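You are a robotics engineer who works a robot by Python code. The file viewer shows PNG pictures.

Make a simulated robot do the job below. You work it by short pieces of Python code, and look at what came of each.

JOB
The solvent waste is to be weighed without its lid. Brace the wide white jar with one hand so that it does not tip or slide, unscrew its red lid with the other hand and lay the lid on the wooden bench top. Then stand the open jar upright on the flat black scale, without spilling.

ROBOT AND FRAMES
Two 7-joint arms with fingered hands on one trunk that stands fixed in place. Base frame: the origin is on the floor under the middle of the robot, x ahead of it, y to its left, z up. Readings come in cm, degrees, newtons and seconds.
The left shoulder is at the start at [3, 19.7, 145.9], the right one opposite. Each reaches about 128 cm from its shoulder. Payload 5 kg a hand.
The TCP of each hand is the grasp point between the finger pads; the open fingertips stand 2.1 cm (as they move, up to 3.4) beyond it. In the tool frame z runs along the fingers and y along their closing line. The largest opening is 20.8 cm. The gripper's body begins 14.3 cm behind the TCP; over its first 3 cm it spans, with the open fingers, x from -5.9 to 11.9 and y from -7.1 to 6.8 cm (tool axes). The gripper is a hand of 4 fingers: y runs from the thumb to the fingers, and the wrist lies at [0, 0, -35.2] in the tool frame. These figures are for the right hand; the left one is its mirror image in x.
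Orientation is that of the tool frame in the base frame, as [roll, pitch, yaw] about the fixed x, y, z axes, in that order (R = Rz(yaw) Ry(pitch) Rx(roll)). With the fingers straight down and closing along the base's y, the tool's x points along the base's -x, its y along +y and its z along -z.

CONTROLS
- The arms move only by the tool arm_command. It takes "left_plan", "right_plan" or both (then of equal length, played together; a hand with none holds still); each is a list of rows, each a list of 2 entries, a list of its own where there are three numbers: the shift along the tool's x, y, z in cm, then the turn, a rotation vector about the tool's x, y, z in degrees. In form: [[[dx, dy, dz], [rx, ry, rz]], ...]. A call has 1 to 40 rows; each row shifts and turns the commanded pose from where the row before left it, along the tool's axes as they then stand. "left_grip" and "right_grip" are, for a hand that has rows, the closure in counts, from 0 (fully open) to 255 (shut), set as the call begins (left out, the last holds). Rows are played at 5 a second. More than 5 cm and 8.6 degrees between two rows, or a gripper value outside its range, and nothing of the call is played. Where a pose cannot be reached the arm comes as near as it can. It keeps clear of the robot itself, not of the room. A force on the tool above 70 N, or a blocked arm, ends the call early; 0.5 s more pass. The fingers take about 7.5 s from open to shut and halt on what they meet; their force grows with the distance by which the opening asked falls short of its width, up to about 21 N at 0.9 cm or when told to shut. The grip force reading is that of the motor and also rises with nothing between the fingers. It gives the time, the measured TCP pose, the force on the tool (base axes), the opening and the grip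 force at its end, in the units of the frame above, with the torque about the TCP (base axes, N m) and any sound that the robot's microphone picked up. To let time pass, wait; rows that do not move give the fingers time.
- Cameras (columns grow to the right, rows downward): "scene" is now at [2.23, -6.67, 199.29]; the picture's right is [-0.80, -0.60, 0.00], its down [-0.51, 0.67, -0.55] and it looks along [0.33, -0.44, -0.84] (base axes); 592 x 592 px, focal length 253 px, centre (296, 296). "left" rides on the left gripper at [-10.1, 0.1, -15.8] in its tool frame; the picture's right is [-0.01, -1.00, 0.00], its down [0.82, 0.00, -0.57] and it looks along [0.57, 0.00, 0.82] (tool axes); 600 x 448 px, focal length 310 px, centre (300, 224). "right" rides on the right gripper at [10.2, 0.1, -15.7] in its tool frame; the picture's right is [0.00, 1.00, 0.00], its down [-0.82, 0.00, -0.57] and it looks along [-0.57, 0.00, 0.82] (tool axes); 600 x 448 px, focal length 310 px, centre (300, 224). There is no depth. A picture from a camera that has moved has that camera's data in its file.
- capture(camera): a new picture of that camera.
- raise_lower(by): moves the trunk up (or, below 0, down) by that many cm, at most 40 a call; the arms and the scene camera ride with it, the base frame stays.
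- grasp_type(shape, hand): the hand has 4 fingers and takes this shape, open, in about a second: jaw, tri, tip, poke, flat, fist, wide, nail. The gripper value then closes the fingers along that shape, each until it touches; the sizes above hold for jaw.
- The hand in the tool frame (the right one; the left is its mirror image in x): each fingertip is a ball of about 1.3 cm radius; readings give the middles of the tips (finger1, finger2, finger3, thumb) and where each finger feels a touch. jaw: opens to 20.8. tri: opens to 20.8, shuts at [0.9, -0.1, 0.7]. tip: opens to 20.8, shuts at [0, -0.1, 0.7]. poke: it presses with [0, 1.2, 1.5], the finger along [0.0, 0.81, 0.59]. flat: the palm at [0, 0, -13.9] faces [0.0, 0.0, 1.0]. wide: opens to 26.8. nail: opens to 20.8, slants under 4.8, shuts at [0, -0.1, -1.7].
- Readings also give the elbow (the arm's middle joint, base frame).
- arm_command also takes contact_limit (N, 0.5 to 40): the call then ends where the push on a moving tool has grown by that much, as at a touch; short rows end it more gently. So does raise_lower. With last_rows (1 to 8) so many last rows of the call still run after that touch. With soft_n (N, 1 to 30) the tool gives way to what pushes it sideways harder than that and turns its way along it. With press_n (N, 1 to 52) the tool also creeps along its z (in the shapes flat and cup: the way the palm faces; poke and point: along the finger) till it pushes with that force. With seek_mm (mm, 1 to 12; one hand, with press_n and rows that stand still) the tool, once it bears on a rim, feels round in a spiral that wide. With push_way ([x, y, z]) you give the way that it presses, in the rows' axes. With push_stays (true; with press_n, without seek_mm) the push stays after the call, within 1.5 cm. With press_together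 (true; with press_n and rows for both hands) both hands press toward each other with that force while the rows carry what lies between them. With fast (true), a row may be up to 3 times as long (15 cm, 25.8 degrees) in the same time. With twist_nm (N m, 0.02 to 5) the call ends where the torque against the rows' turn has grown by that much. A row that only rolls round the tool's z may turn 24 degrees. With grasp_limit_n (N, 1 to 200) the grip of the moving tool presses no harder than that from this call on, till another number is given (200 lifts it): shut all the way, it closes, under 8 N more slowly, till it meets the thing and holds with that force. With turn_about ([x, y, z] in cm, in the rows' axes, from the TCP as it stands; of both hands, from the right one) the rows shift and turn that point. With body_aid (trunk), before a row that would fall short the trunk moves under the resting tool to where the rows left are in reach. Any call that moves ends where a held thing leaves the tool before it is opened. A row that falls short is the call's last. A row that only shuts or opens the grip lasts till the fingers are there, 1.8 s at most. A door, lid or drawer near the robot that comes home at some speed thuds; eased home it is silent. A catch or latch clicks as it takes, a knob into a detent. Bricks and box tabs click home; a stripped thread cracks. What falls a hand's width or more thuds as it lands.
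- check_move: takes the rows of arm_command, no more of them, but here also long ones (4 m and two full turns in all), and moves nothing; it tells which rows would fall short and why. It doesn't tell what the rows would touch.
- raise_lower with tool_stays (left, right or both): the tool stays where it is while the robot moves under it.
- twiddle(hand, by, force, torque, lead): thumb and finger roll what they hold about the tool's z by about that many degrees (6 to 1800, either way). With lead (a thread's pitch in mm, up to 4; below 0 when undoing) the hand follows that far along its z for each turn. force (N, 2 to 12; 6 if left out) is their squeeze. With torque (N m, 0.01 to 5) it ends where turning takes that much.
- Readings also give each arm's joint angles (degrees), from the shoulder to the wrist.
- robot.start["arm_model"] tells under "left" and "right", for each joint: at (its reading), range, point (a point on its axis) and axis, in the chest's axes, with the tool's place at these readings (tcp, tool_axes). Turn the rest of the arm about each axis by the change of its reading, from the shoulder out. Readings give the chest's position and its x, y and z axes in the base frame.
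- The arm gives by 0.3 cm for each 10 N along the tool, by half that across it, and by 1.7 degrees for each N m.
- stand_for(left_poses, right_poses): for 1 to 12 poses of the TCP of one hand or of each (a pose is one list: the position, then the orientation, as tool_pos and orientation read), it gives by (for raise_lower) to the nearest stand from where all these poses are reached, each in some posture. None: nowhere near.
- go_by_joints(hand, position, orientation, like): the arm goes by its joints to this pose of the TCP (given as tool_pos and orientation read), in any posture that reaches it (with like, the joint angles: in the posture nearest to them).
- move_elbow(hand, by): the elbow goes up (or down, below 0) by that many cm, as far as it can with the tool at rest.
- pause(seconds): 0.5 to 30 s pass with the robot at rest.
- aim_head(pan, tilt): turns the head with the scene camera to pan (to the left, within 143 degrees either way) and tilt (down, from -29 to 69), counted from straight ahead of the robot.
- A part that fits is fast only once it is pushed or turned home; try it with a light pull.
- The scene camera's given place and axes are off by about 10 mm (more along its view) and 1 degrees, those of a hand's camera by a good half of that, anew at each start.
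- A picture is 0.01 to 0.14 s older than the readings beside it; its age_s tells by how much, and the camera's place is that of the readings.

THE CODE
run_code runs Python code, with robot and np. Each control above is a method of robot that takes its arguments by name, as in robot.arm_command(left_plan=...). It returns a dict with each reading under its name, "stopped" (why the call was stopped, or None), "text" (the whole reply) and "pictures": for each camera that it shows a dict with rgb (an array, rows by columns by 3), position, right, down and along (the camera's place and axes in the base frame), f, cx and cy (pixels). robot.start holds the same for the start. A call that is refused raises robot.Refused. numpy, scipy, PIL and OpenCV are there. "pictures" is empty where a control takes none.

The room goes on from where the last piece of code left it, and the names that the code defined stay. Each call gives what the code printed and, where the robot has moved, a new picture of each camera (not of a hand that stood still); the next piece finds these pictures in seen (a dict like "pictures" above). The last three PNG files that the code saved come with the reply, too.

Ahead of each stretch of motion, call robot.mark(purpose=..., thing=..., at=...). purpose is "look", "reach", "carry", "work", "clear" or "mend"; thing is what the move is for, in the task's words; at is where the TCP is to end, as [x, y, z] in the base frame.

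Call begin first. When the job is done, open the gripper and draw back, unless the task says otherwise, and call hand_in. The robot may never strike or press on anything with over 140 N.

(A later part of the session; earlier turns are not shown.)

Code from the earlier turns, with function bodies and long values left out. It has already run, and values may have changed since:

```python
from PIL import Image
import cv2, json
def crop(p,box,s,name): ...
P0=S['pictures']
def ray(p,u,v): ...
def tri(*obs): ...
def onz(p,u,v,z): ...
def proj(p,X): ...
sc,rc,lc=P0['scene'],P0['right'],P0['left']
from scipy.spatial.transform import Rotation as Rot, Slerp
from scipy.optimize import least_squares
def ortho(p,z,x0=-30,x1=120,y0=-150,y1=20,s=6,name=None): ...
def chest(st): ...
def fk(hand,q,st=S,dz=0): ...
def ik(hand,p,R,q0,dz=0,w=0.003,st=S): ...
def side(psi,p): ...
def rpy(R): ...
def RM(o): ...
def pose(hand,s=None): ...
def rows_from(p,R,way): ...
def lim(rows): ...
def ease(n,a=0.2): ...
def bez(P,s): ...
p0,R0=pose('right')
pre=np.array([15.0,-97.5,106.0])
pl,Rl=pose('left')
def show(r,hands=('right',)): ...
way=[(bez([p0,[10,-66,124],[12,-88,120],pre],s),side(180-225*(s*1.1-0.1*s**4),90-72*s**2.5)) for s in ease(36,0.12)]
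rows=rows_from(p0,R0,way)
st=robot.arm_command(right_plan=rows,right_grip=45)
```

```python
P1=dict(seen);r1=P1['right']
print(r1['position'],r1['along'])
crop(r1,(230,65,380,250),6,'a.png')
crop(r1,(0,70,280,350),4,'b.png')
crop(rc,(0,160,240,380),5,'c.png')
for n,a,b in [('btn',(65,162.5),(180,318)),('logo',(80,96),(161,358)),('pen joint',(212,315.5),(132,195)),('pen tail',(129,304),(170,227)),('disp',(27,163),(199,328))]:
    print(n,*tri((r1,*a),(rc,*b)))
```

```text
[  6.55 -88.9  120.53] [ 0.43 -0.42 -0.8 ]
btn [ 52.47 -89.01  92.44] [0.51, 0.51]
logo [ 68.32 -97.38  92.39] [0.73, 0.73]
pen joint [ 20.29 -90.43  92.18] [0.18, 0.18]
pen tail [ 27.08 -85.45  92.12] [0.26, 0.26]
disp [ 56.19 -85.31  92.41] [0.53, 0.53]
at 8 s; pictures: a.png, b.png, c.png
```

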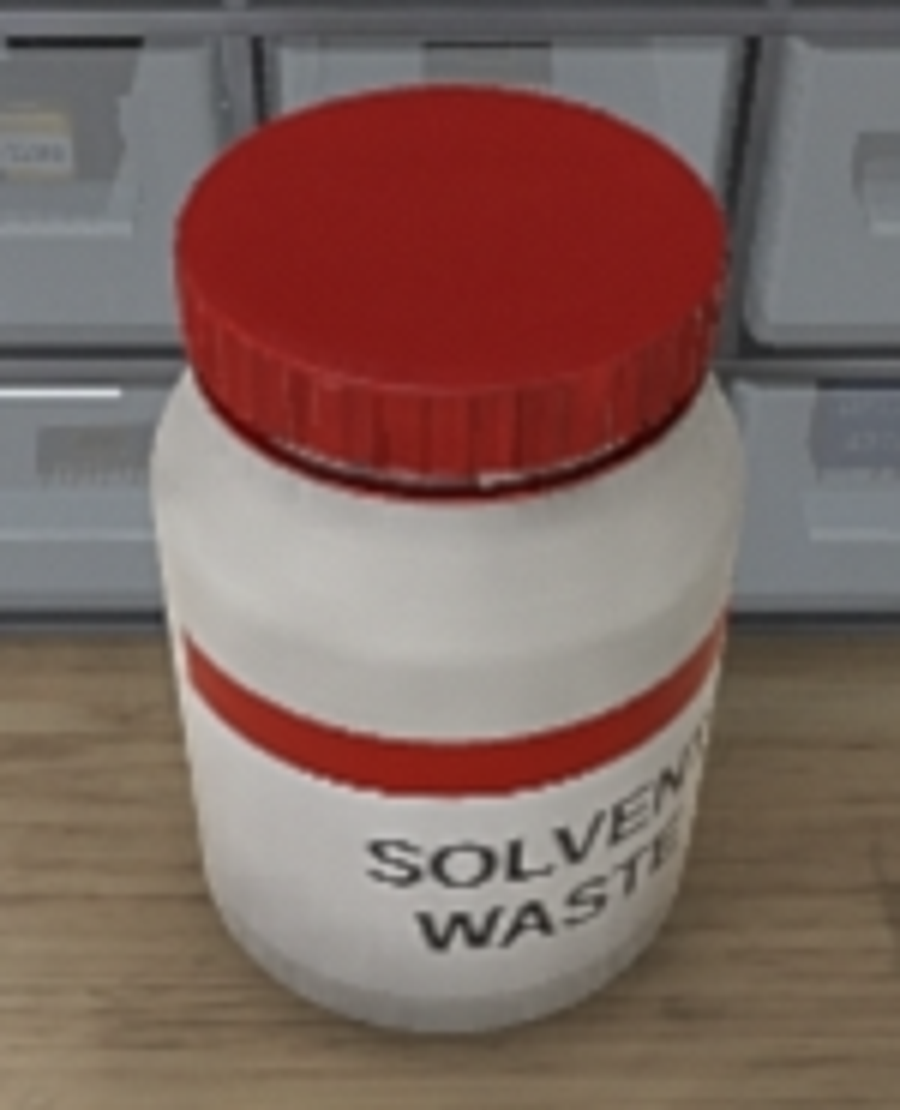

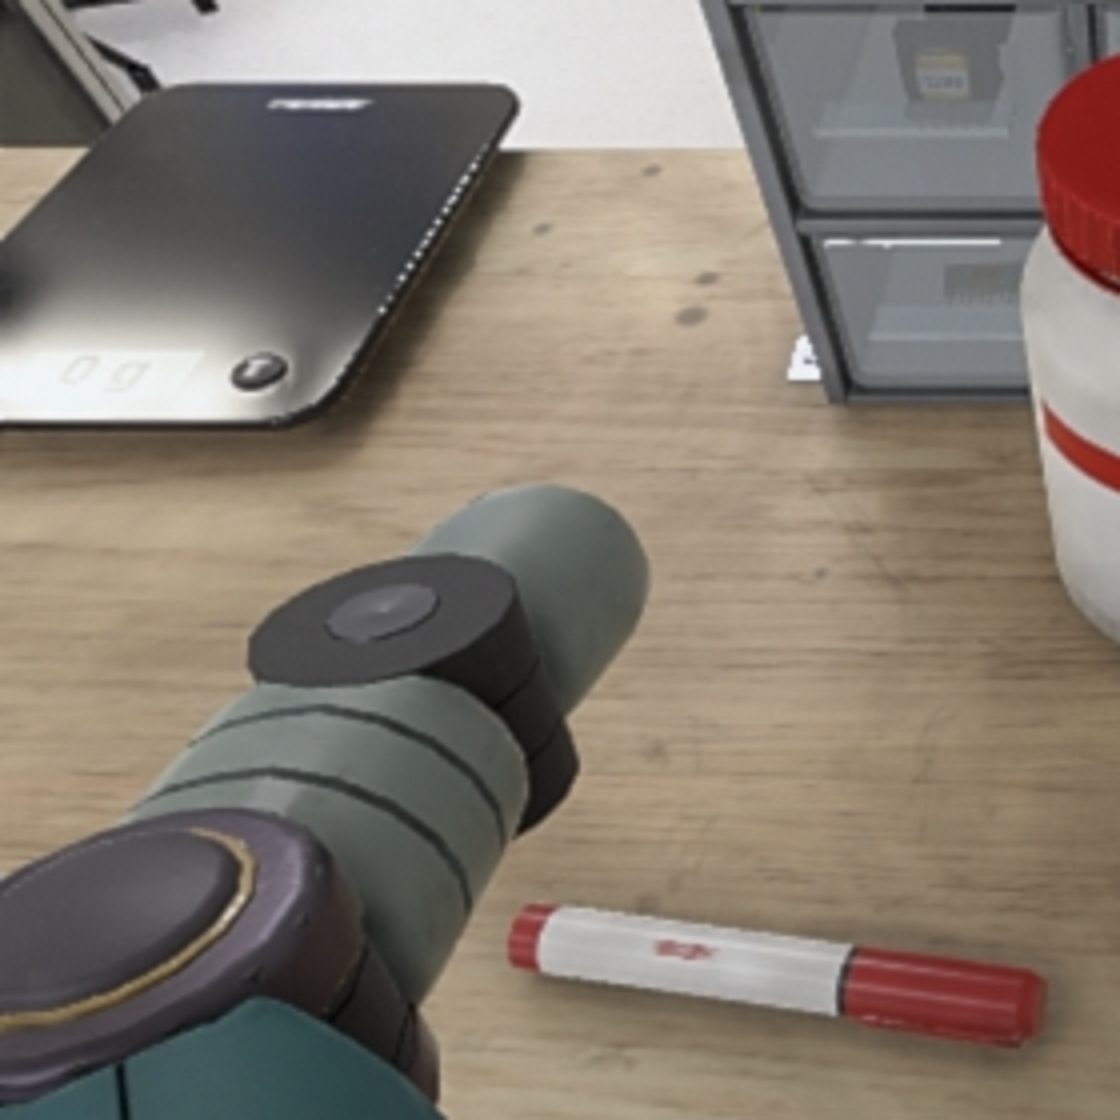

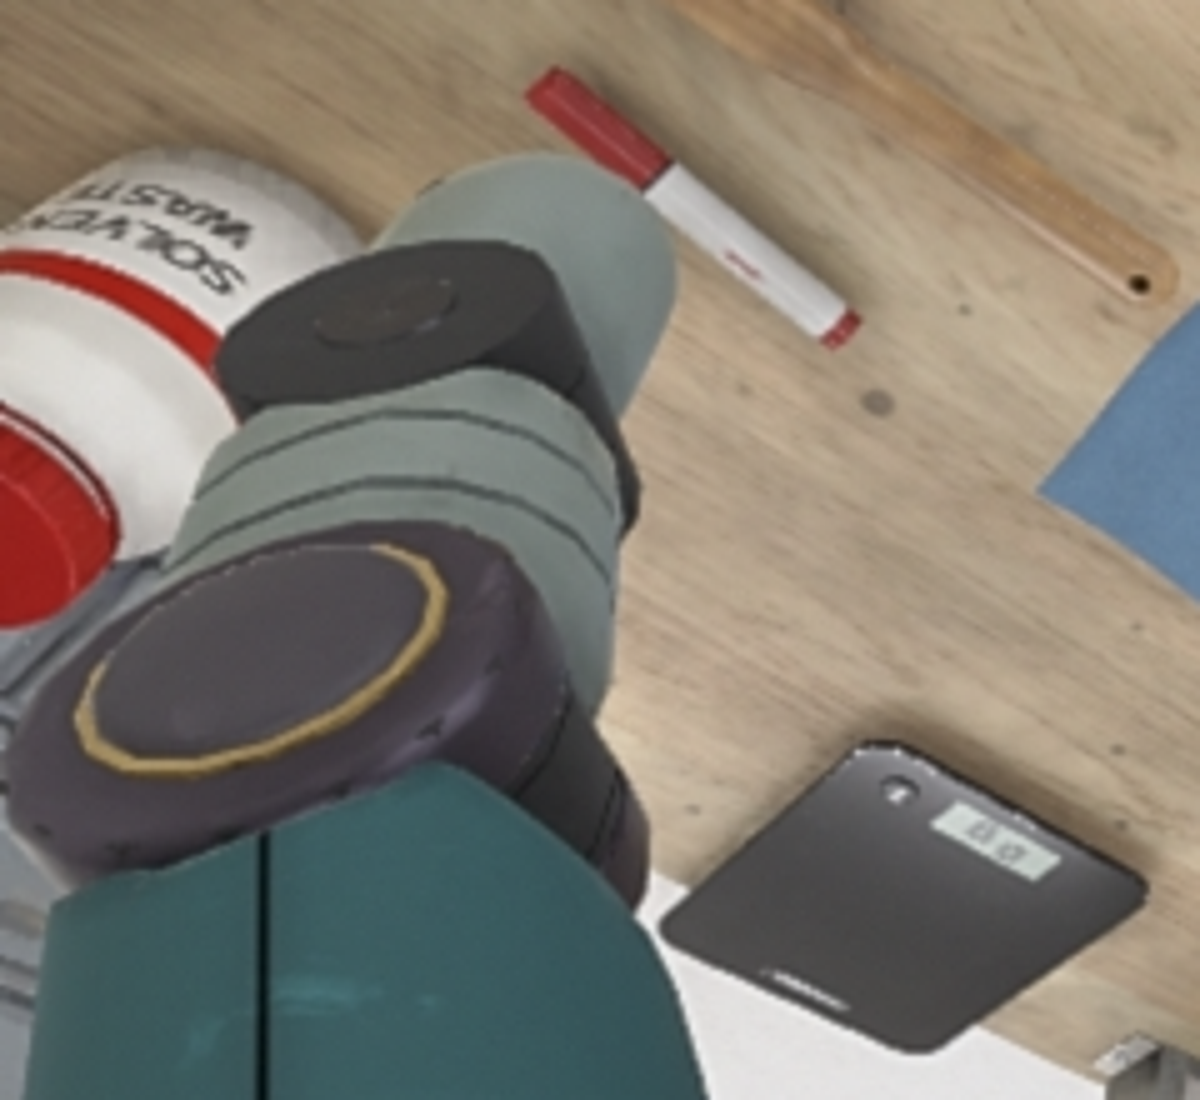

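```python
for k,p in P0.items(): p['cam']=k
for k,p in P1.items(): p['cam']=k
CAMS=['scene','right','left']
def corr(p,e=None):
    e=E[p['cam']] if e is None else e
    A=np.stack([p['right'],p['down'],p['along']],1);B=A@Rot.from_rotvec(np.radians(e[:3])).as_matrix()
    q=dict(p);q['position']=np.array(p['position'])+A@e[3:];q['right'],q['down'],q['along']=B.T;return q
OBS={
'c1':(0.2,[(sc,338.6,319.4),(rc,282.5,183)]),'c2':(0.2,[(sc,326.6,281),(rc,207.6,258.2)]),'c3':(0.2,[(sc,284,287.6),(rc,292,308.5),(lc,574,238)]),'c4':(0.2,[(sc,291.6,327.6),(rc,368,253),(lc,465,299)]),
'knot':(0,[(sc,339.6,278.2),(rc,175.4,240.6)]),'knot2':(0,[(sc,336.6,324.6),(rc,297,180)]),'knot3':(0,[(sc,214.2,340.2),(lc,362,205)]),'corner':(0,[(sc,134,356.6),(lc,188,61)]),
'k4':(0,[(sc,274+763/18,220+385/18),(r1,542/4,70+229/4),(rc,692/5,160+809/5)]),'k5':(0,[(sc,274+835/18,220+292/18),(r1,652/4,70+171/4)]),'k6':(0,[(sc,260+353/5,170+385/5),(r1,692/4,70+316/4)]),
'k7':(0,[(sc,274+350/18,220+765/18),(rc,1119/5,160+749/5)]),
'cab':(0,[(sc,342.8,251.4),(r1,832/4,70+403/4)]),
'btn':(None,[(sc,274+652/18,220+610/18),(rc,900/5,160+791/5),(r1,259/4,70+368/4)]),
'logo':(None,[(sc,274+397/18,220+243/18),(rc,806/5,160+990/5),(r1,320/4,70+104/4)]),
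'g':(None,[(rc,1013/5,160+853/5),(r1,129/4,70+374/4)]),
'penlogo':(None,[(rc,743/5,160+265/5),(r1,683/4,70+950/4)]),
'penjoint':(0.9,[(rc,659/5,160+177/5),(r1,845/4,70+980/4),(sc,260+515/5,170+554/5)]),
'S':(None,[(rc,226/5,160+282/5),(r1,230+395/6,65+861/6)]),'W':(None,[(rc,227/5,160+234/5),(r1,230+452/6,65+930/6)]),'O':(None,[(rc,199/5,160+261/5),(r1,230+461/6,65+866/6)]),
'sponge':(None,[(sc,263.6,324.2),(rc,398,297),(lc,452,272)])}
def BA(zfix=None):
    names=list(OBS);X0=np.array([tri(*OBS[n][1])[0] for n in names])
    def f(x):
        e={c:x[6*i:6*i+6] for i,c in enumerate(CAMS)};zb=x[18];X=x[19:].reshape(-1,3);r=[]
        for n,P in zip(names,X):
            h,ob=OBS[n]
            for p,u,v in ob: r+=list((proj(corr(p,e[p['cam']]),P)-[u,v])/0.8)
            if h is not None: r.append((P[2]-zb-h)/0.15)
        r+=list(e['scene']/[.7,.7,.7,.7,.7,1.2])+list(e['right']/[.45,.45,.45,.4,.4,.6])+list(e['left']/[.45,.45,.45,.4,.4,.6])
        if zfix: r.append((zb-zfix)/0.1)
        return np.array(r)
    s=least_squares(f,np.r_[np.zeros(18),90,X0.ravel()],loss='soft_l1')
    cov=np.linalg.inv(s.jac.T@s.jac)
    print('cost',s.cost,'zb',s.x[18],'+-',cov[18,18]**.5)
    return {c:s.x[6*i:6*i+6] for i,c in enumerate(CAMS)},s.x[18],dict(zip(names,s.x[19:].reshape(-1,3)))
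E,zb,PT=BA();print(E);print(PT)
c1=corr(r1);c0=corr(rc);cs=corr(sc)
def circ(P):
    P=np.array(P)[:,:2];s=least_squares(lambda c:np.linalg.norm(P-c[:2],axis=1)-c[2],np.r_[P.mean(0),4]);return s.x,np.abs(s.fun).max()
T=lambda L:[(230+u/6,65+v/6) for u,v in L]
top=T([(450,85),(175,245),(727,245),(450,392),(300,112),(600,112),(300,362),(600,365)])
for z in (104,105,106,107): print(z,circ([onz(c1,*p,z) for p in top]),onz(cs,377.2,240.0,z),onz(c0,76/5,160+560/5,z),onz(c0,0,160+470/5,z))
band=T([(185,670),(250,745),(350,786),(450,798),(550,786),(650,738),(718,665)])
for z in (97,98,99,100): print(z,circ([onz(c1,*p,z) for p in band]))
```

```text
cost 22.47772448404701 zb 89.83658894680028 +- 0.47231067099678564
{'scene': array([-0.6 ,  0.26,  0.33,  0.11,  0.18, -0.96]), 'right': array([ 0.35,  0.12, -0.07,  0.24, -0.26, -0.15]), 'left': array([ 0.21,  0.09,  0.12,  0.09, -0.14,  0.64])}
{'c1': array([ 18.72, -63.91,  90.04]), 'c2': array([ 36.11, -80.14,  90.03]), 'c3': array([ 51.91, -62.82,  90.01]), 'c4': array([ 34.62, -46.78,  90.1 ]), 'knot': array([ 31.6 , -85.91,  89.84]), 'knot2': array([ 18.22, -61.32,  89.83]), 'knot3': array([ 59.25, -20.35,  89.86]), 'corner': array([82.52,  6.7 , 89.83]), 'k4': array([  56.9 , -100.89,   89.85]), 'k5': array([  57.43, -106.26,   89.83]), 'k6': array([  47.59, -102.3 ,   89.83]), 'k7': array([ 52.98, -79.22,  89.79]), 'cab': array([  39.69, -103.3 ,   89.82]), 'btn': array([ 53.41, -89.29,  91.69]), 'logo': array([ 69.51, -97.77,  91.58]), 'g': array([ 60.64, -85.77,  89.31]), 'penlogo': array([ 24.09, -88.54,  91.51]), 'penjoint': array([ 20.95, -90.96,  90.76]), 'S': array([  22.15, -104.03,   95.28]), 'W': array([  21.03, -104.36,   93.97]), 'O': array([  21.67, -105.22,   94.55]), 'sponge': array([ 45.25, -39.56,  92.64])}
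104 (array([  25.74, -109.07,    4.41]), np.float64(0.06460759988017184)) [  24.87 -108.67  104.  ] [  26.8  -104.95  104.  ] [  23.18 -105.31  104.  ]
105 (array([  24.59, -107.88,    4.15]), np.float64(0.06076191445365442)) [  24.63 -107.6   105.  ] [  25.86 -103.7   105.  ] [  22.34 -104.05  105.  ]
106 (array([  23.44, -106.7 ,    3.89]), np.float64(0.05691622902371041)) [  24.39 -106.54  106.  ] [  24.93 -102.45  106.  ] [  21.51 -102.79  106.  ]
107 (array([  22.29, -105.51,    3.62]), np.float64(0.05307054360322283)) [  24.15 -105.47  107.  ] [  23.99 -101.21  107.  ] [  20.68 -101.54  107.  ]
97 (array([  25.12, -108.43,    5.29]), np.float64(0.04610860156861207))
98 (array([  24.34, -107.62,    5.07]), np.float64(0.044171267177967266))
99 (array([  23.55, -106.81,    4.85]), np.float64(0.04223393275335763))
100 (array([  22.77, -106.  ,    4.62]), np.float64(0.040296598347712376))
at 8 s; pictures: none, as the robot has not moved
```

```python
print(onz(c1,304.2,237.2,90),onz(c1,304.2,65+1000/6,90.8),onz(c0,165/5,160+146/5,90))
def overlay(p,rings,box,s,name):
    im=np.array(Image.fromarray(p['rgb']).crop(box).resize(((box[2]-box[0])*s,(box[3]-box[1])*s),Image.BICUBIC))
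    for (x,y,z,r) in rings:
        a=np.linspace(0,2*np.pi,90);uv=(proj(p,np.stack([x+r*np.cos(a),y+r*np.sin(a),0*a+z],1))-box[:2])*s
        cv2.polylines(im,[uv.astype(np.int32)],True,(0,255,0),1)
    Image.fromarray(im).save(name)
J=np.array([24.6,-107.9])
rings=[(*J,105,4.15),(*J,103,4.15),(*J,100.3,5.15),(*J,90.8,5.15),(*J,90,4.8)]
overlay(c1,rings,(230,65,380,250),6,'a.png');overlay(c0,rings,(0,170,120,310),6,'b.png');overlay(cs,rings,(350,222,400,272),14,'c.png')
```

```text
[  21.4  -104.62   90.  ] [  21.58 -104.79   90.8 ] [  19.8  -108.69   90.  ]
at 8 s; pictures: a.png, b.png, c.png
```

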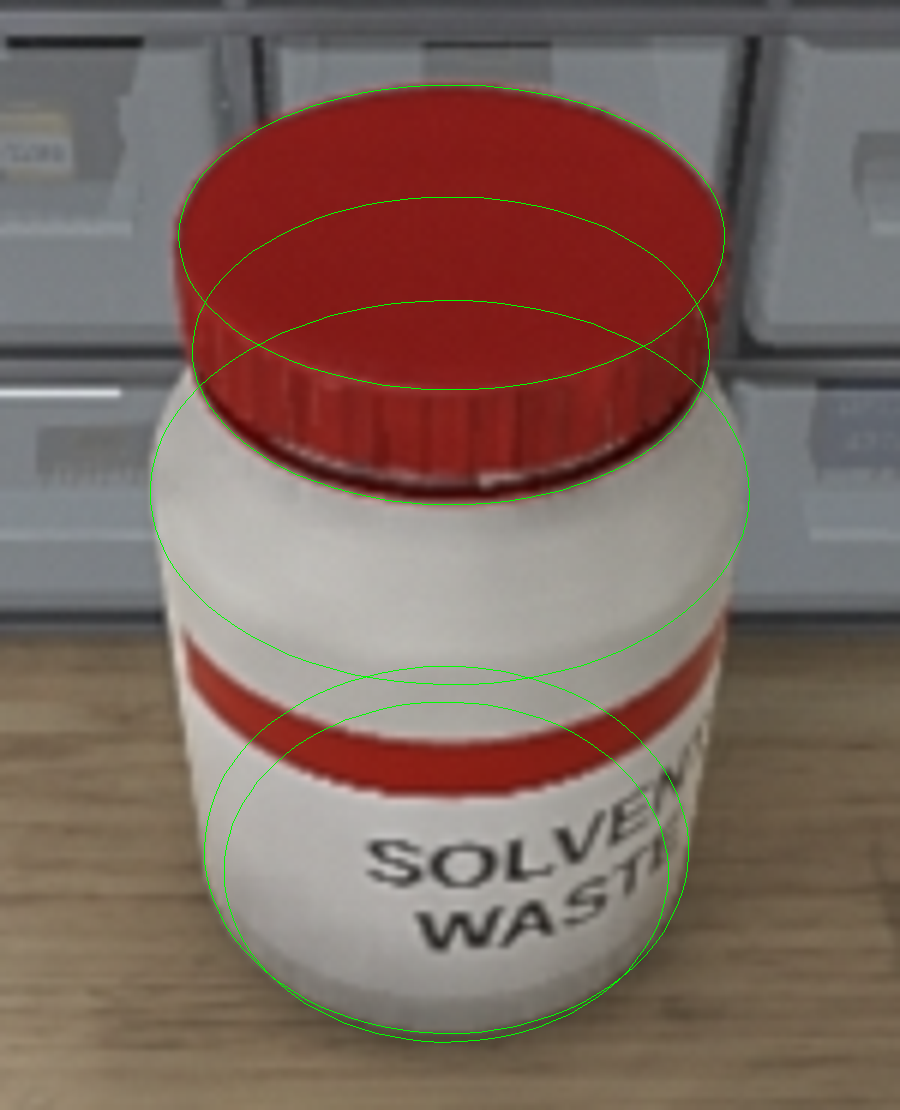

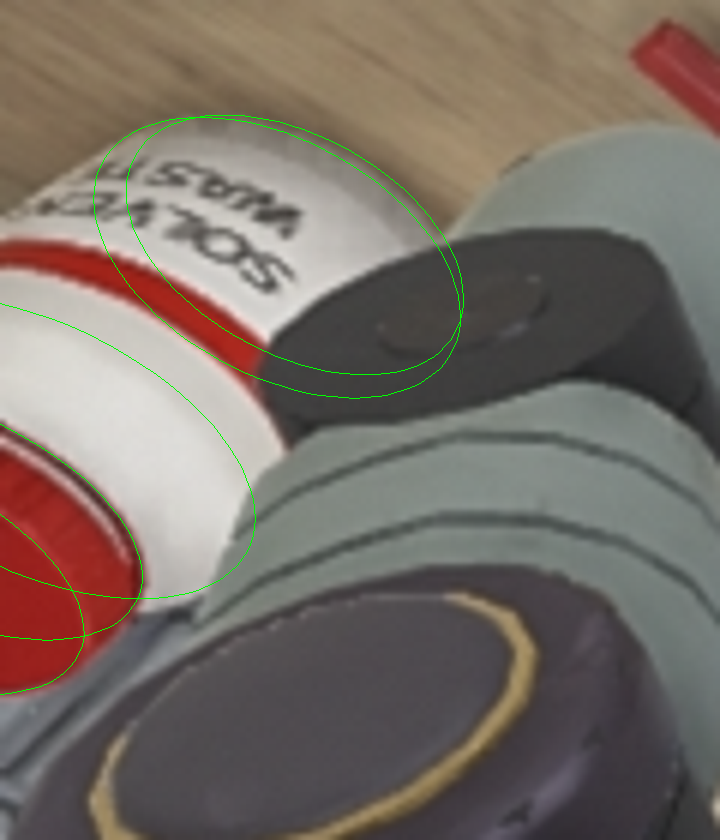

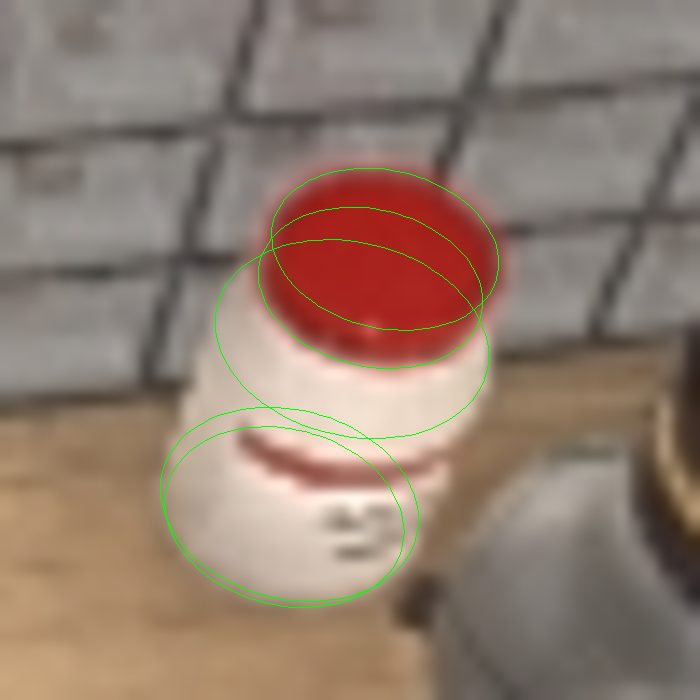

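```python
def path(hand,ctrl,R1,n,a=0.25):
    p,R=pose(hand);sl=Slerp([0,1],Rot.from_matrix([R,R1]))
    return rows_from(p,R,[(bez([p]+ctrl,s),sl(min(s,1)).as_matrix()) for s in ease(n,a)])
G=np.array([24.55,-107.85,96.3])
rows=path('right',[[19.5,-102.8,99.5],G],side(-45,18),12);print(lim(rows))
robot.mark(purpose='reach',thing='wide white jar',at=list(map(float,G)))
st=robot.arm_command(right_plan=rows,right_grip=80);show(st)
```

```text
(12, np.float64(2.0627619941859052), np.float64(0.02204537186128566))
stopped None clock 11.2
right_tool_pos [24.5, -107.89, 96.36]
right_orientation [179.9, -72.2, -44.8]
right_ft_force [0.3, -0.3, -0.1]
right_moment [0.02, 0.05, 0.05]
right_grip_width 14.26
right_grip_force 0.1
right_shape jaw
right_fingertips [[3.66, 8.44, 0.9], [-0.04, 8.29, 0.83], [-3.66, 8.4, 0.9], [-0.04, -8.69, 0.63]]
right_joint angles [81.8, 62.4, -15.8, 83.0, 135.5, 69.8, -69.5]
right_elbow [8.11, -67.26, 148.24]
{"right joints allow a turn about the tool's z of": [270.0, -130.0], 'trunk travel left (down, up)': [-31.1, 17.9], 'chest position': [0.38, -0.64, 145.82], 'head pan, tilt': [-52.9, 56.7]}
at 11 s; pictures: scene, right
```

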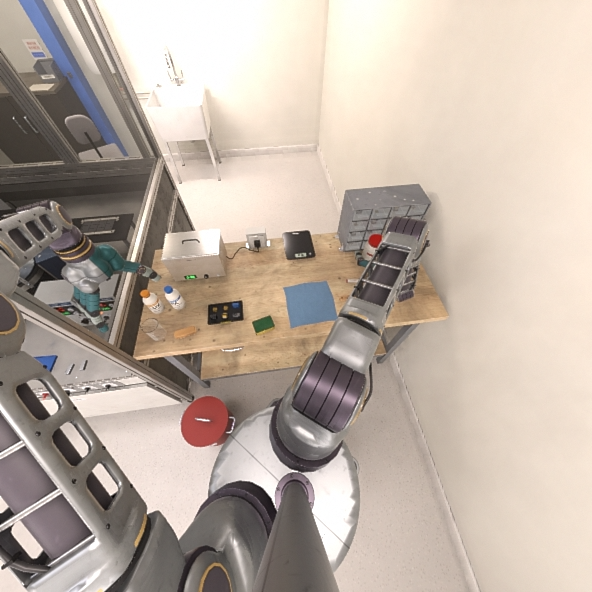

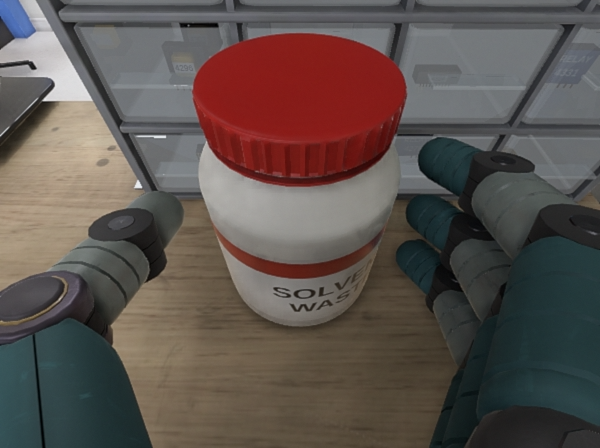

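```python
def grab():
    P=dict(seen)
    for k,p in P.items(): p['cam']=k
    return P
P2=grab();r2=P2['right'];c2=corr(r2)
J=np.array([24.75,-108.05])
rings=[(*J,104.85,4.18),(*J,103,4.15),(*J,100.6,5.1),(*J,90.8,5.1)]
overlay(c2,rings,(170,20,430,340),4,'a.png')
p,R=pose('right')
for t in st['right_fingertips']: print(p+R@t,proj(c2,p+R@t))
```

```text
[  19.94 -115.26   99.57] [449.13 153.92]
[  19.2  -114.31   96.07] [431.33 210.24]
[  18.38 -113.66   92.6 ] [420.25 253.69]
[  31.05 -102.15   96.12] [160.87 212.63]
at 11 s; pictures: a.png
```

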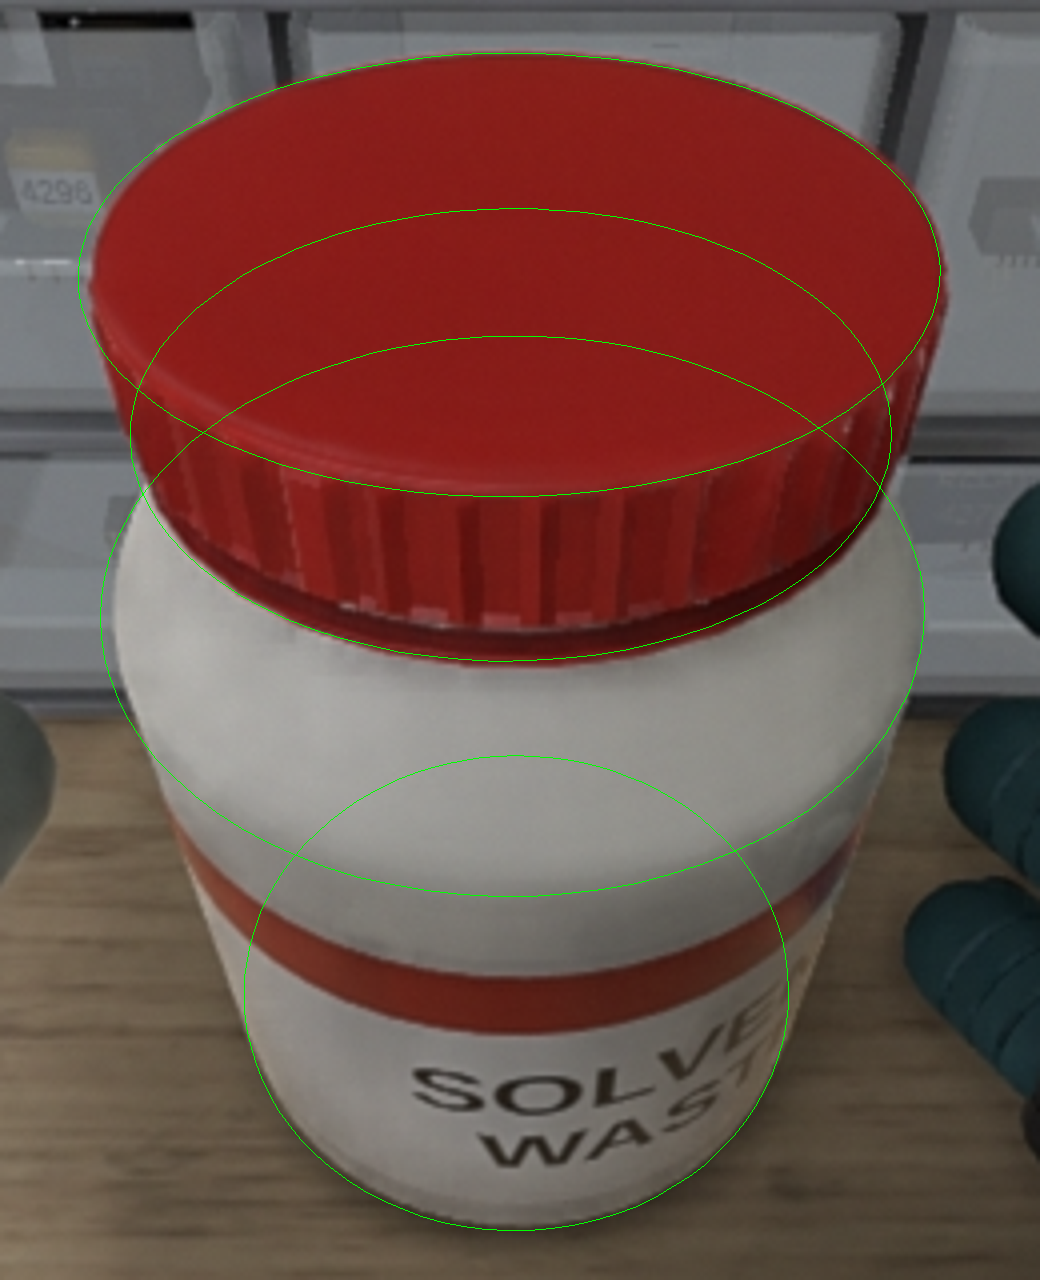

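```python
Z=[[0,0,0],[0,0,0]]
robot.mark(purpose='reach',thing='wide white jar',at=list(map(float,G)))
st=robot.arm_command(right_plan=[Z,Z,Z],right_grip=255);show(st)
```

```text
stopped None clock 14.1
right_tool_pos [24.67, -107.77, 96.32]
right_orientation [179.9, -72.2, -44.9]
right_ft_force [0.7, 0.0, 0.8]
right_mean force [-0.02, 0.02, 0.02]
right_moment [0.03, -0.03, 0.01]
right_grip_width 9.48
right_grip_force 20.9
right_shape jaw
right_fingertips [[3.76, 5.68, 0.81], [-0.01, 5.99, 0.84], [-3.73, 5.82, 0.81], [-0.04, -6.51, 0.57]]
right_touch [[3.61, 4.71, 0.65], [-0.12, 4.87, 0.62], [-3.62, 4.9, 1.12], [0.08, -5.26, 0.81]]
right_joint angles [81.7, 62.4, -15.7, 83.0, 135.5, 69.8, -69.6]
right_elbow [8.11, -67.26, 148.24]
{"right joints allow a turn about the tool's z of": [270.0, -130.0], 'trunk travel left (down, up)': [-31.1, 17.9], 'chest position': [0.5, -0.57, 145.72], 'head pan, tilt': [-52.9, 56.7]}
at 14 s; pictures: scene, right
```

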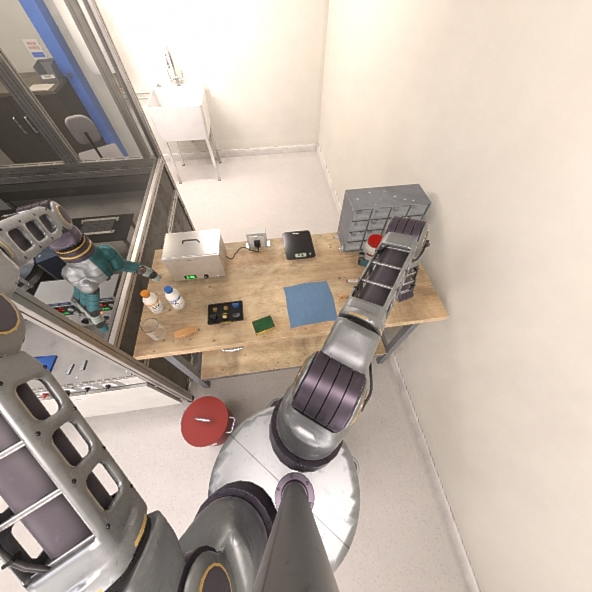

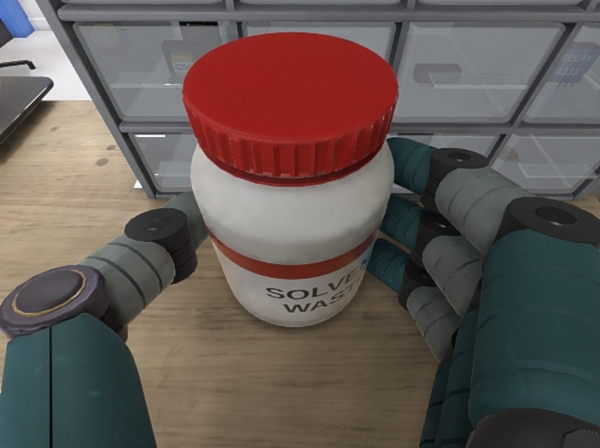

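```python
P3=grab();pg,Rg=pose('right')
def arcpath(hand,ctrl,R1,n,a=0.25,rot=lambda s:s):
    p,R=pose(hand);sl=Slerp([0,1],Rot.from_matrix([R,R1]))
    u=np.linspace(0,1,400);C=np.array([bez([p]+ctrl,s) for s in u]);L=np.r_[0,np.cumsum(np.linalg.norm(np.diff(C,axis=0),axis=1))];L/=L[-1]
    way=[(bez([p]+ctrl,np.interp(s,L,u)),sl(float(np.clip(rot(s),0,1))).as_matrix()) for s in ease(n,a)]
    return rows_from(p,R,way),way
def Rz(a): return Rot.from_euler('z',a,degrees=True).as_matrix()
B=np.array([51.3,-52.3,96.32])
rows,way=arcpath('right',[[24.4,-107.5,106],[22,-98,104],[42,-66,103],[51.3,-52.3,106],B+[0,0,1.3]],Rz(45)@Rg,28,0.3)
print(lim(rows));print(np.array([w[0] for w in way[::2]]))
c=robot.check_move(right_plan=rows)['text'];print(c)
if c.startswith('every'):
    robot.mark(purpose='carry',thing='wide white jar',at=list(map(float,B)))
    st=robot.arm_command(right_plan=rows);show(st)
```

```text
(28, np.float64(3.4778271264246863), np.float64(2.2936893203883564))
[[  24.66 -107.76   96.53]
 [  24.59 -107.54   98.16]
 [  24.6  -105.81  100.91]
 [  25.56 -101.34  102.74]
 [  27.72  -95.18  103.53]
 [  30.48  -88.81  103.81]
 [  33.52  -82.55  103.87]
 [  36.76  -76.4   103.83]
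 [  40.16  -70.33  103.69]
 [  43.68  -64.34  103.38]
 [  47.12  -58.77  102.73]
 [  49.7   -54.72  101.49]
 [  51.08  -52.63   99.42]
 [  51.3   -52.3    97.83]]
every row is in reach
right fingertips at the last pose, as now bent (base frame): [[53.3, -58.1, 100.8], [52.1, -58.4, 97.3], [51.0, -58.2, 93.7], [52.0, -45.9, 97.3]]
stopped None clock 20.1
right_tool_pos [51.42, -52.31, 97.43]
right_orientation [179.7, -71.8, 0.1]
right_ft_force [0.2, -1.0, -2.7]
right_moment [-0.05, 0.0, 0.0]
right_grip_width 9.38
right_grip_force 20.8
right_shape jaw
right_fingertips [[3.76, 5.68, 0.81], [-0.02, 5.87, 0.77], [-3.73, 5.82, 0.81], [0.03, -6.47, 0.61]]
right_touch [[3.59, 4.72, 0.79], [-0.09, 4.95, 0.75], [-3.58, 4.82, 1.21], [0.06, -5.2, 0.71]]
right_joint angles [59.3, 60.8, -12.6, 123.5, 120.2, 84.7, -108.8]
right_elbow [24.74, -62.16, 151.23]
{"right joints allow a turn about the tool's z of": [360.0, -90.0], 'trunk travel left (down, up)': [-31.1, 17.9], 'chest position': [0.55, -0.46, 145.68], 'head pan, tilt': [-52.9, 56.7]}
at 20 s; pictures: scene, right
```

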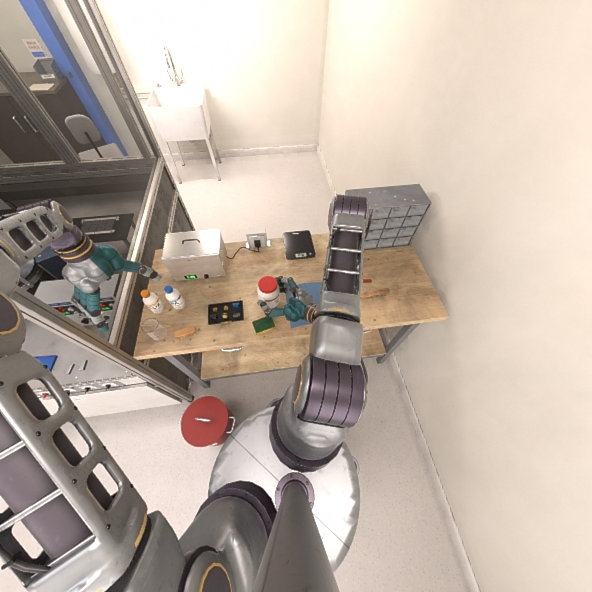

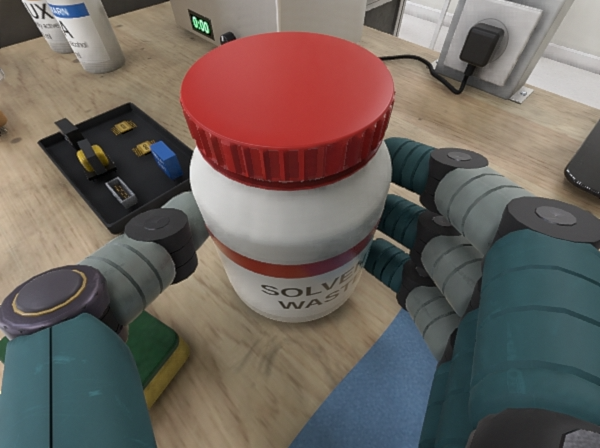

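```python
P4=grab()
p,R=pose('right')
way=[(p+[0,0,-d],R) for d in (0.3,0.6,0.8,0.95,1.1,1.2,1.3,1.4,1.5,1.6)]
robot.mark(purpose='carry',thing='wide white jar',at=list(map(float,B)))
st=robot.arm_command(right_plan=rows_from(p,R,way),contact_limit=6);show(st)
```

```text
stopped stopped in row 8 (right hand): the force on the tool changed by as much as was asked; the commanded pose now lies on the row's line, as far along as the tool got clock 22.3
right_tool_pos [51.38, -52.43, 96.42]
right_orientation [180.0, -71.7, -0.2]
right_ft_force [0.4, 0.0, 2.1]
right_moment [0.03, 0.04, -0.06]
right_grip_width 9.38
right_grip_force 21.2
right_shape jaw
right_fingertips [[3.76, 5.68, 0.81], [-0.02, 5.87, 0.77], [-3.73, 5.82, 0.81], [0.0, -6.39, 0.59]]
right_touch [[3.61, 4.74, 0.71], [-0.07, 4.9, 0.69], [-3.55, 4.74, 1.24], [0.09, -5.19, 0.75]]
right_joint angles [59.5, 61.8, -12.5, 122.4, 120.3, 84.6, -108.6]
right_elbow [24.66, -62.2, 150.48]
{"right joints allow a turn about the tool's z of": [360.0, -90.0], 'trunk travel left (down, up)': [-31.1, 17.9], 'chest position': [0.54, -0.44, 145.68], 'head pan, tilt': [-52.9, 56.7], 'stopped in row 8 (right hand)': "the force on the tool changed by as much as was asked; the commanded pose now lies on the row's line, as far along as the tool got"}
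at 22 s; pictures: scene, right
```

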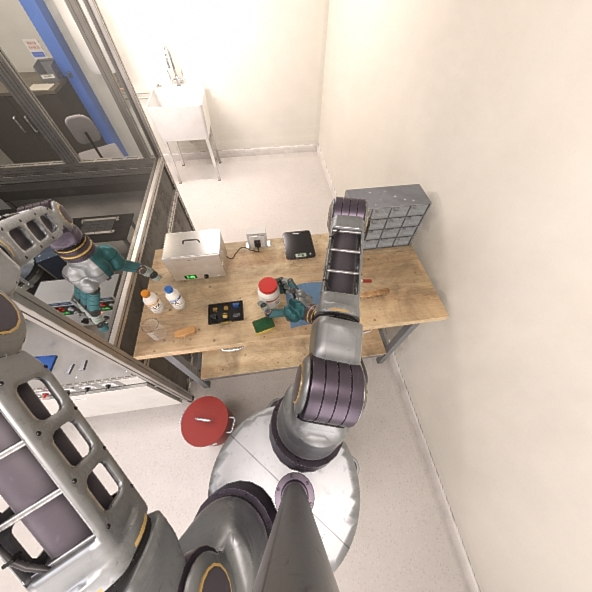

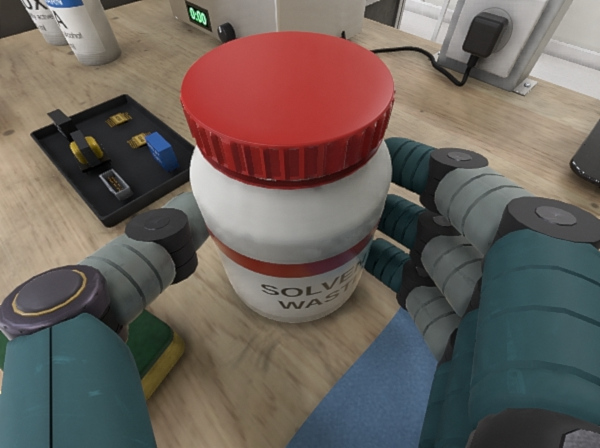

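```python
P5=grab();c5=corr(P5['right'])
def redmask(p):
    a=p['rgb'].astype(float);m=((a[...,0]>1.5*a[...,1])&(a[...,0]>1.5*a[...,2])&(a[...,0]>40)).astype(np.uint8)
    n,l,s,_=cv2.connectedComponentsWithStats(m);k=1+np.argmax(s[1:,4]);return (l==k).astype(np.uint8)
def lidfit(c,z,vmax=75):
    m=redmask(c);ct=max(cv2.findContours(m,cv2.RETR_EXTERNAL,cv2.CHAIN_APPROX_NONE)[0],key=len)[:,0,:]+0.5
    ct=ct[ct[:,1]<vmax];return circ([onz(c,u,v,z) for u,v in ct])
for P in (P2,P3,P5): print(lidfit(corr(P['right']),104.85))
J5=lidfit(c5,104.85)[0][:2];J2=lidfit(c2,104.85)[0][:2]
RG=lambda J:[(*J,104.85,4.12),(*J,103,4.15),(*J,97.55,5.08),(*J,90.8,5.08)]
overlay(c5,RG(J5),(160,20,420,340),3,'a.png');overlay(c2,RG(J2),(170,20,430,340),3,'b.png')
pl,Rl=pose('left')
for psi0 in (-120,-130):
    way=[(bez([pl,[60,-40,125],[*J5,120],[*J5,104.8]],s),side(180+(psi0-180)*s,90)) for s in np.linspace(0,1,17)[1:]]
    way+=[([*J5,104.8],side(psi0+20*k,90)) for k in range(1,20)]
    print(robot.check_move(left_plan=rows_from(pl,Rl,way))['text'])
    q=np.array(st['left_joint angles'])
    for p,R in way[:16]: q,e=ik('left',np.array(p),R,q,st=st)
    print(q)
```

```text
(array([  24.72, -108.1 ,    4.14]), np.float64(0.15771382227902198))
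(array([  24.98, -107.77,    4.15]), np.float64(0.1559021260042499))
(array([ 52.18, -52.08,   4.13]), np.float64(0.18124553343533734))
left hand would fall short: row 34, 35 (row 34: the arm would meet the other arm; short by 0.0 cm and 13.0 degrees; another posture of the arm reaches the last pose; with body_aid the robot looks for a place from which the rows are in reach)
left fingertips at the last pose, as now bent (base frame): [[41.2, -46.4, 104.3], [40.6, -50.1, 104.3], [39.9, -53.7, 104.3], [63.9, -54.2, 104.5]]
[ -37.53   91.52   38.25   50.2   -57.59   71.12 -132.48]
left hand would fall short: row 34, 35 (row 34: the arm would meet the other arm; short by 0.0 cm and 3.0 degrees; another posture of the arm reaches the last pose; with body_aid the robot looks for a place from which the rows are in reach)
left fingertips at the last pose, as now bent (base frame): [[42.4, -44.6, 104.3], [41.1, -48.1, 104.3], [39.8, -51.6, 104.3], [63.4, -56.2, 104.5]]
[ -37.15   91.82   39.34   50.2   -58.75   71.57 -142.19]
at 22 s; pictures: scene, a.png, b.png
```

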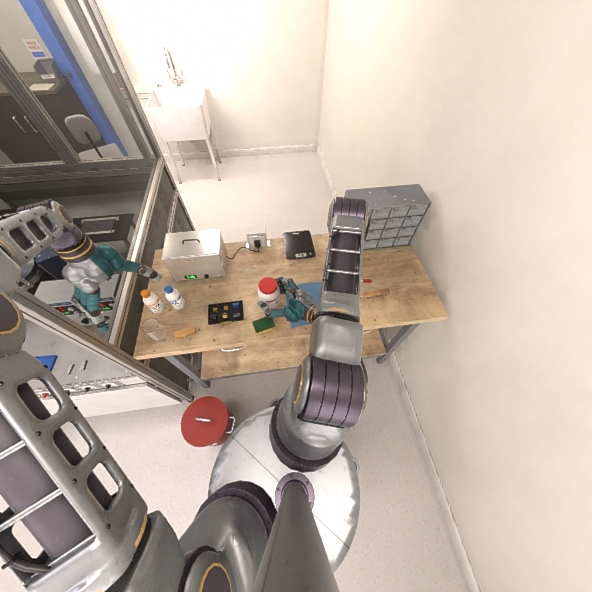

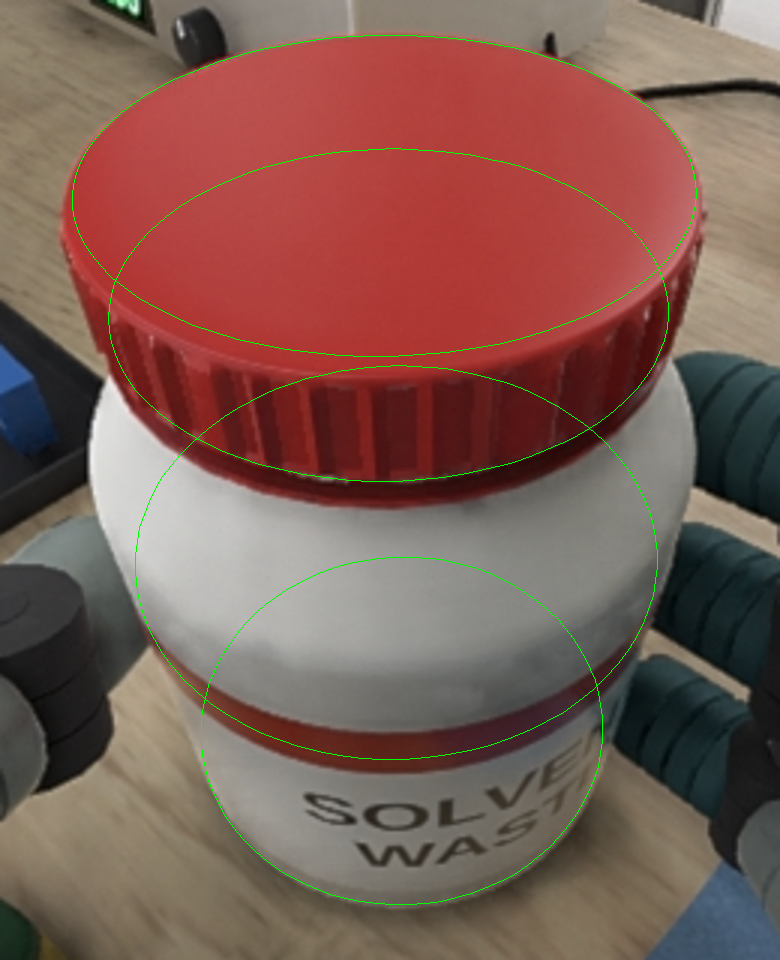

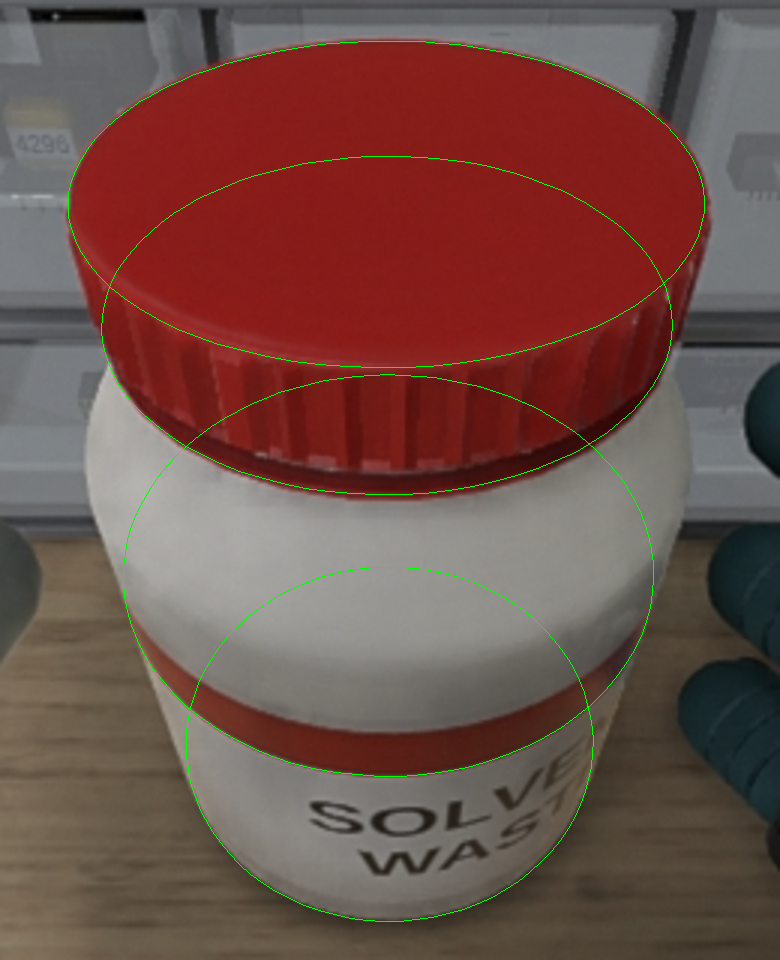

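```python
def edges(c):
    a=cv2.GaussianBlur(cv2.resize(c['rgb'],None,fx=3,fy=3,interpolation=cv2.INTER_CUBIC).astype(np.float32),(0,0),1.5)
    m=((a[...,0]>1.35*a[...,1])&(a[...,0]>25)).astype(np.uint8)
    n,l,s,ce=cv2.connectedComponentsWithStats(m);k=1+np.argmax(s[1:,4]);L=l==k
    xs=np.where(L.any(0))[0];x0,x1=xs[0],xs[-1];w=x1-x0
    top=[((x+.5)/3,np.where(L[:,x])[0][0]/3) for x in range(int(x0+.06*w),int(x1-.06*w),15)]
    bot=[((x+.5)/3,(np.where(L[:,x])[0][-1]+1)/3) for x in range(int(x0+.2*w),int(x1-.2*w),15)]
    band=[]
    for x in range(int(x0+.2*w),int(x0+.66*w),12):
        ys=np.where(m[220*3:285*3,x])[0]
        if len(ys)>10: band.append(((x+.5)/3,220+(ys[-1]+1)/3))
    return top,bot,band
e2=edges(c2);e5=edges(c5)
def ringres(c,pts,X,ax,h,r):
    o=X+ax*h;out=[]
    for u,v in pts:
        a,d=ray(c,u,v);q=a+d*((o-a)@ax)/(d@ax);out.append(np.linalg.norm(q-o)-r)
    return np.array(out)
up=np.array([0,0,1.]);X2=np.r_[J2,90]
HR=[least_squares(lambda x:np.r_[ringres(c2,e,X2,up,*x),0.05*(x[1]-r0)],[h0,r0]).x for e,h0,r0 in zip(e2,(14.85,13,7.5),(4.12,4.15,5.08))]
print(HR)
def cyl(c,u,v,J,r=5.08):
    o,d=ray(c,u,v);a=d[:2]@d[:2];b=(o[:2]-J)@d[:2];cc=(o[:2]-J)@(o[:2]-J)-r*r;return o+d*(-b-np.sqrt(b*b-a*cc))/a
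g2=cv2.cvtColor(c2['rgb'],cv2.COLOR_RGB2GRAY)
def match(g1,g2,u,v,w=7,s=22):
    A=cv2.resize(g1[v-w:v+w,u-w:u+w],None,fx=5,fy=5,interpolation=cv2.INTER_CUBIC);Bm=cv2.resize(g2[v-s:v+s,u-s:u+s],None,fx=5,fy=5,interpolation=cv2.INTER_CUBIC)
    _,mx,_,l=cv2.minMaxLoc(cv2.matchTemplate(Bm,A,cv2.TM_CCOEFF_NORMED));return u-s+w+l[0]/5,v-s+w+l[1]/5,mx
def jarfit(c,use_lid=True):
    e5=edges(c);g5=cv2.cvtColor(c['rgb'],cv2.COLOR_RGB2GRAY)
    M=[(cyl(c2,u,v,J2)-X2,match(g2,g5,u,v)) for u,v in [(282,292),(302,294),(300,307),(320,306),(334,288),(334,301)]]
    M=[m for m in M if m[1][2]>0.85];print([np.round(m[1],2) for m in M])
    def f(x):
        Rr=Rot.from_rotvec(np.radians(x[3:])).as_matrix();X=x[:3];r=[]
        for e,(h,rr) in zip(e5,HR): r+=list(ringres(c,e,X,Rr@up,h,rr)*10)
        for P,m in M: r+=list(proj(c,X+Rr@P)-m[:2])
        return np.array(r)
    s=least_squares(f,[*J5,90,0,0,45],loss='soft_l1');ax=Rot.from_rotvec(np.radians(s.x[3:])).as_matrix()@up
    print('base',s.x[:3],'tilt deg',np.degrees(ax[:2]),'lid',s.x[:3]+14*ax,'yaw',s.x[5],s.cost);return s.x[:3],ax
Xb,ax=jarfit(c5);jarfit(corr(P4['right']))
```

```text
[array([14.87,  4.17]), array([12.82,  4.08]), array([7.45, 5.03])]
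[array([270.  , 289.4 ,   0.88]), array([289.8 , 292.2 ,   0.94]), array([288.8 , 304.4 ,   0.96]), array([308.6 , 304.4 ,   0.97]), array([321.2 , 287.6 ,   0.95]), array([323.  , 300.  ,   0.97])]
base [ 52.1  -52.11  90.07] tilt deg [-1.24  0.17] lid [ 51.79 -52.07 104.07] yaw 41.84260780302131 4.064163571985774
[array([270.4 , 289.8 ,   0.86]), array([289.6 , 292.6 ,   0.93]), array([288.8 , 304.4 ,   0.95]), array([308.4 , 304.6 ,   0.97]), array([321.2 , 288.  ,   0.94]), array([323.  , 300.2 ,   0.96])]
base [ 52.14 -52.02  90.99] tilt deg [-1.68  0.  ] lid [ 51.73 -52.02 104.99] yaw 42.127979155529665 3.6551191066280575
at 22 s; pictures: none, as the robot has not moved
```

```python
s5=corr(P5['scene']);pr,Rr=pose('right')
def dots(p,X,box,s,name):
    im=np.array(Image.fromarray(p['rgb']).crop(box).resize(((box[2]-box[0])*s,(box[3]-box[1])*s),Image.BICUBIC))
    for x in X:
        uv=(proj(p,x)-box[:2])*s;cv2.circle(im,(int(uv[0]),int(uv[1])),4,(0,255,0),1)
    Image.fromarray(im).save(name)
print(c5['position'])
dots(s5,[c5['position'],[51.8,-52.07,104.9]],(245,262,335,342),11,'a.png')
dots(s5,[lc['position']],(30,205,170,345),7,'b.png')
def toolpt(c,hand,u,v,x):
    p,R=pose(hand);o,d=ray(c,u,v);o=R.T@(o-p);d=R.T@d;return o+d*(x-o[0])/d[0]
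for uv,x in [((457,156),5.1),((548,211),5.1),((592,213),5.0),((40,293),1.5),((100,287),1.4),((157,223),1.4),((500,226),1.4),((465,270),-2.3)]: print(uv,toolpt(c5,'right',*uv,x))
```

```text
[ 39.78 -52.48 111.17]
(457, 156) [ 5.1   7.02 -2.71]
(548, 211) [ 5.1   8.01 -7.27]
(592, 213) [ 5.    9.49 -7.24]
(40, 293) [ 1.5  -9.84 -7.35]
(100, 287) [ 1.4  -7.8  -6.95]
(157, 223) [ 1.4  -7.25 -2.46]
(500, 226) [ 1.4  10.21 -2.8 ]
(465, 270) [-2.3   9.88 -2.05]
at 22 s; pictures: a.png, b.png
```

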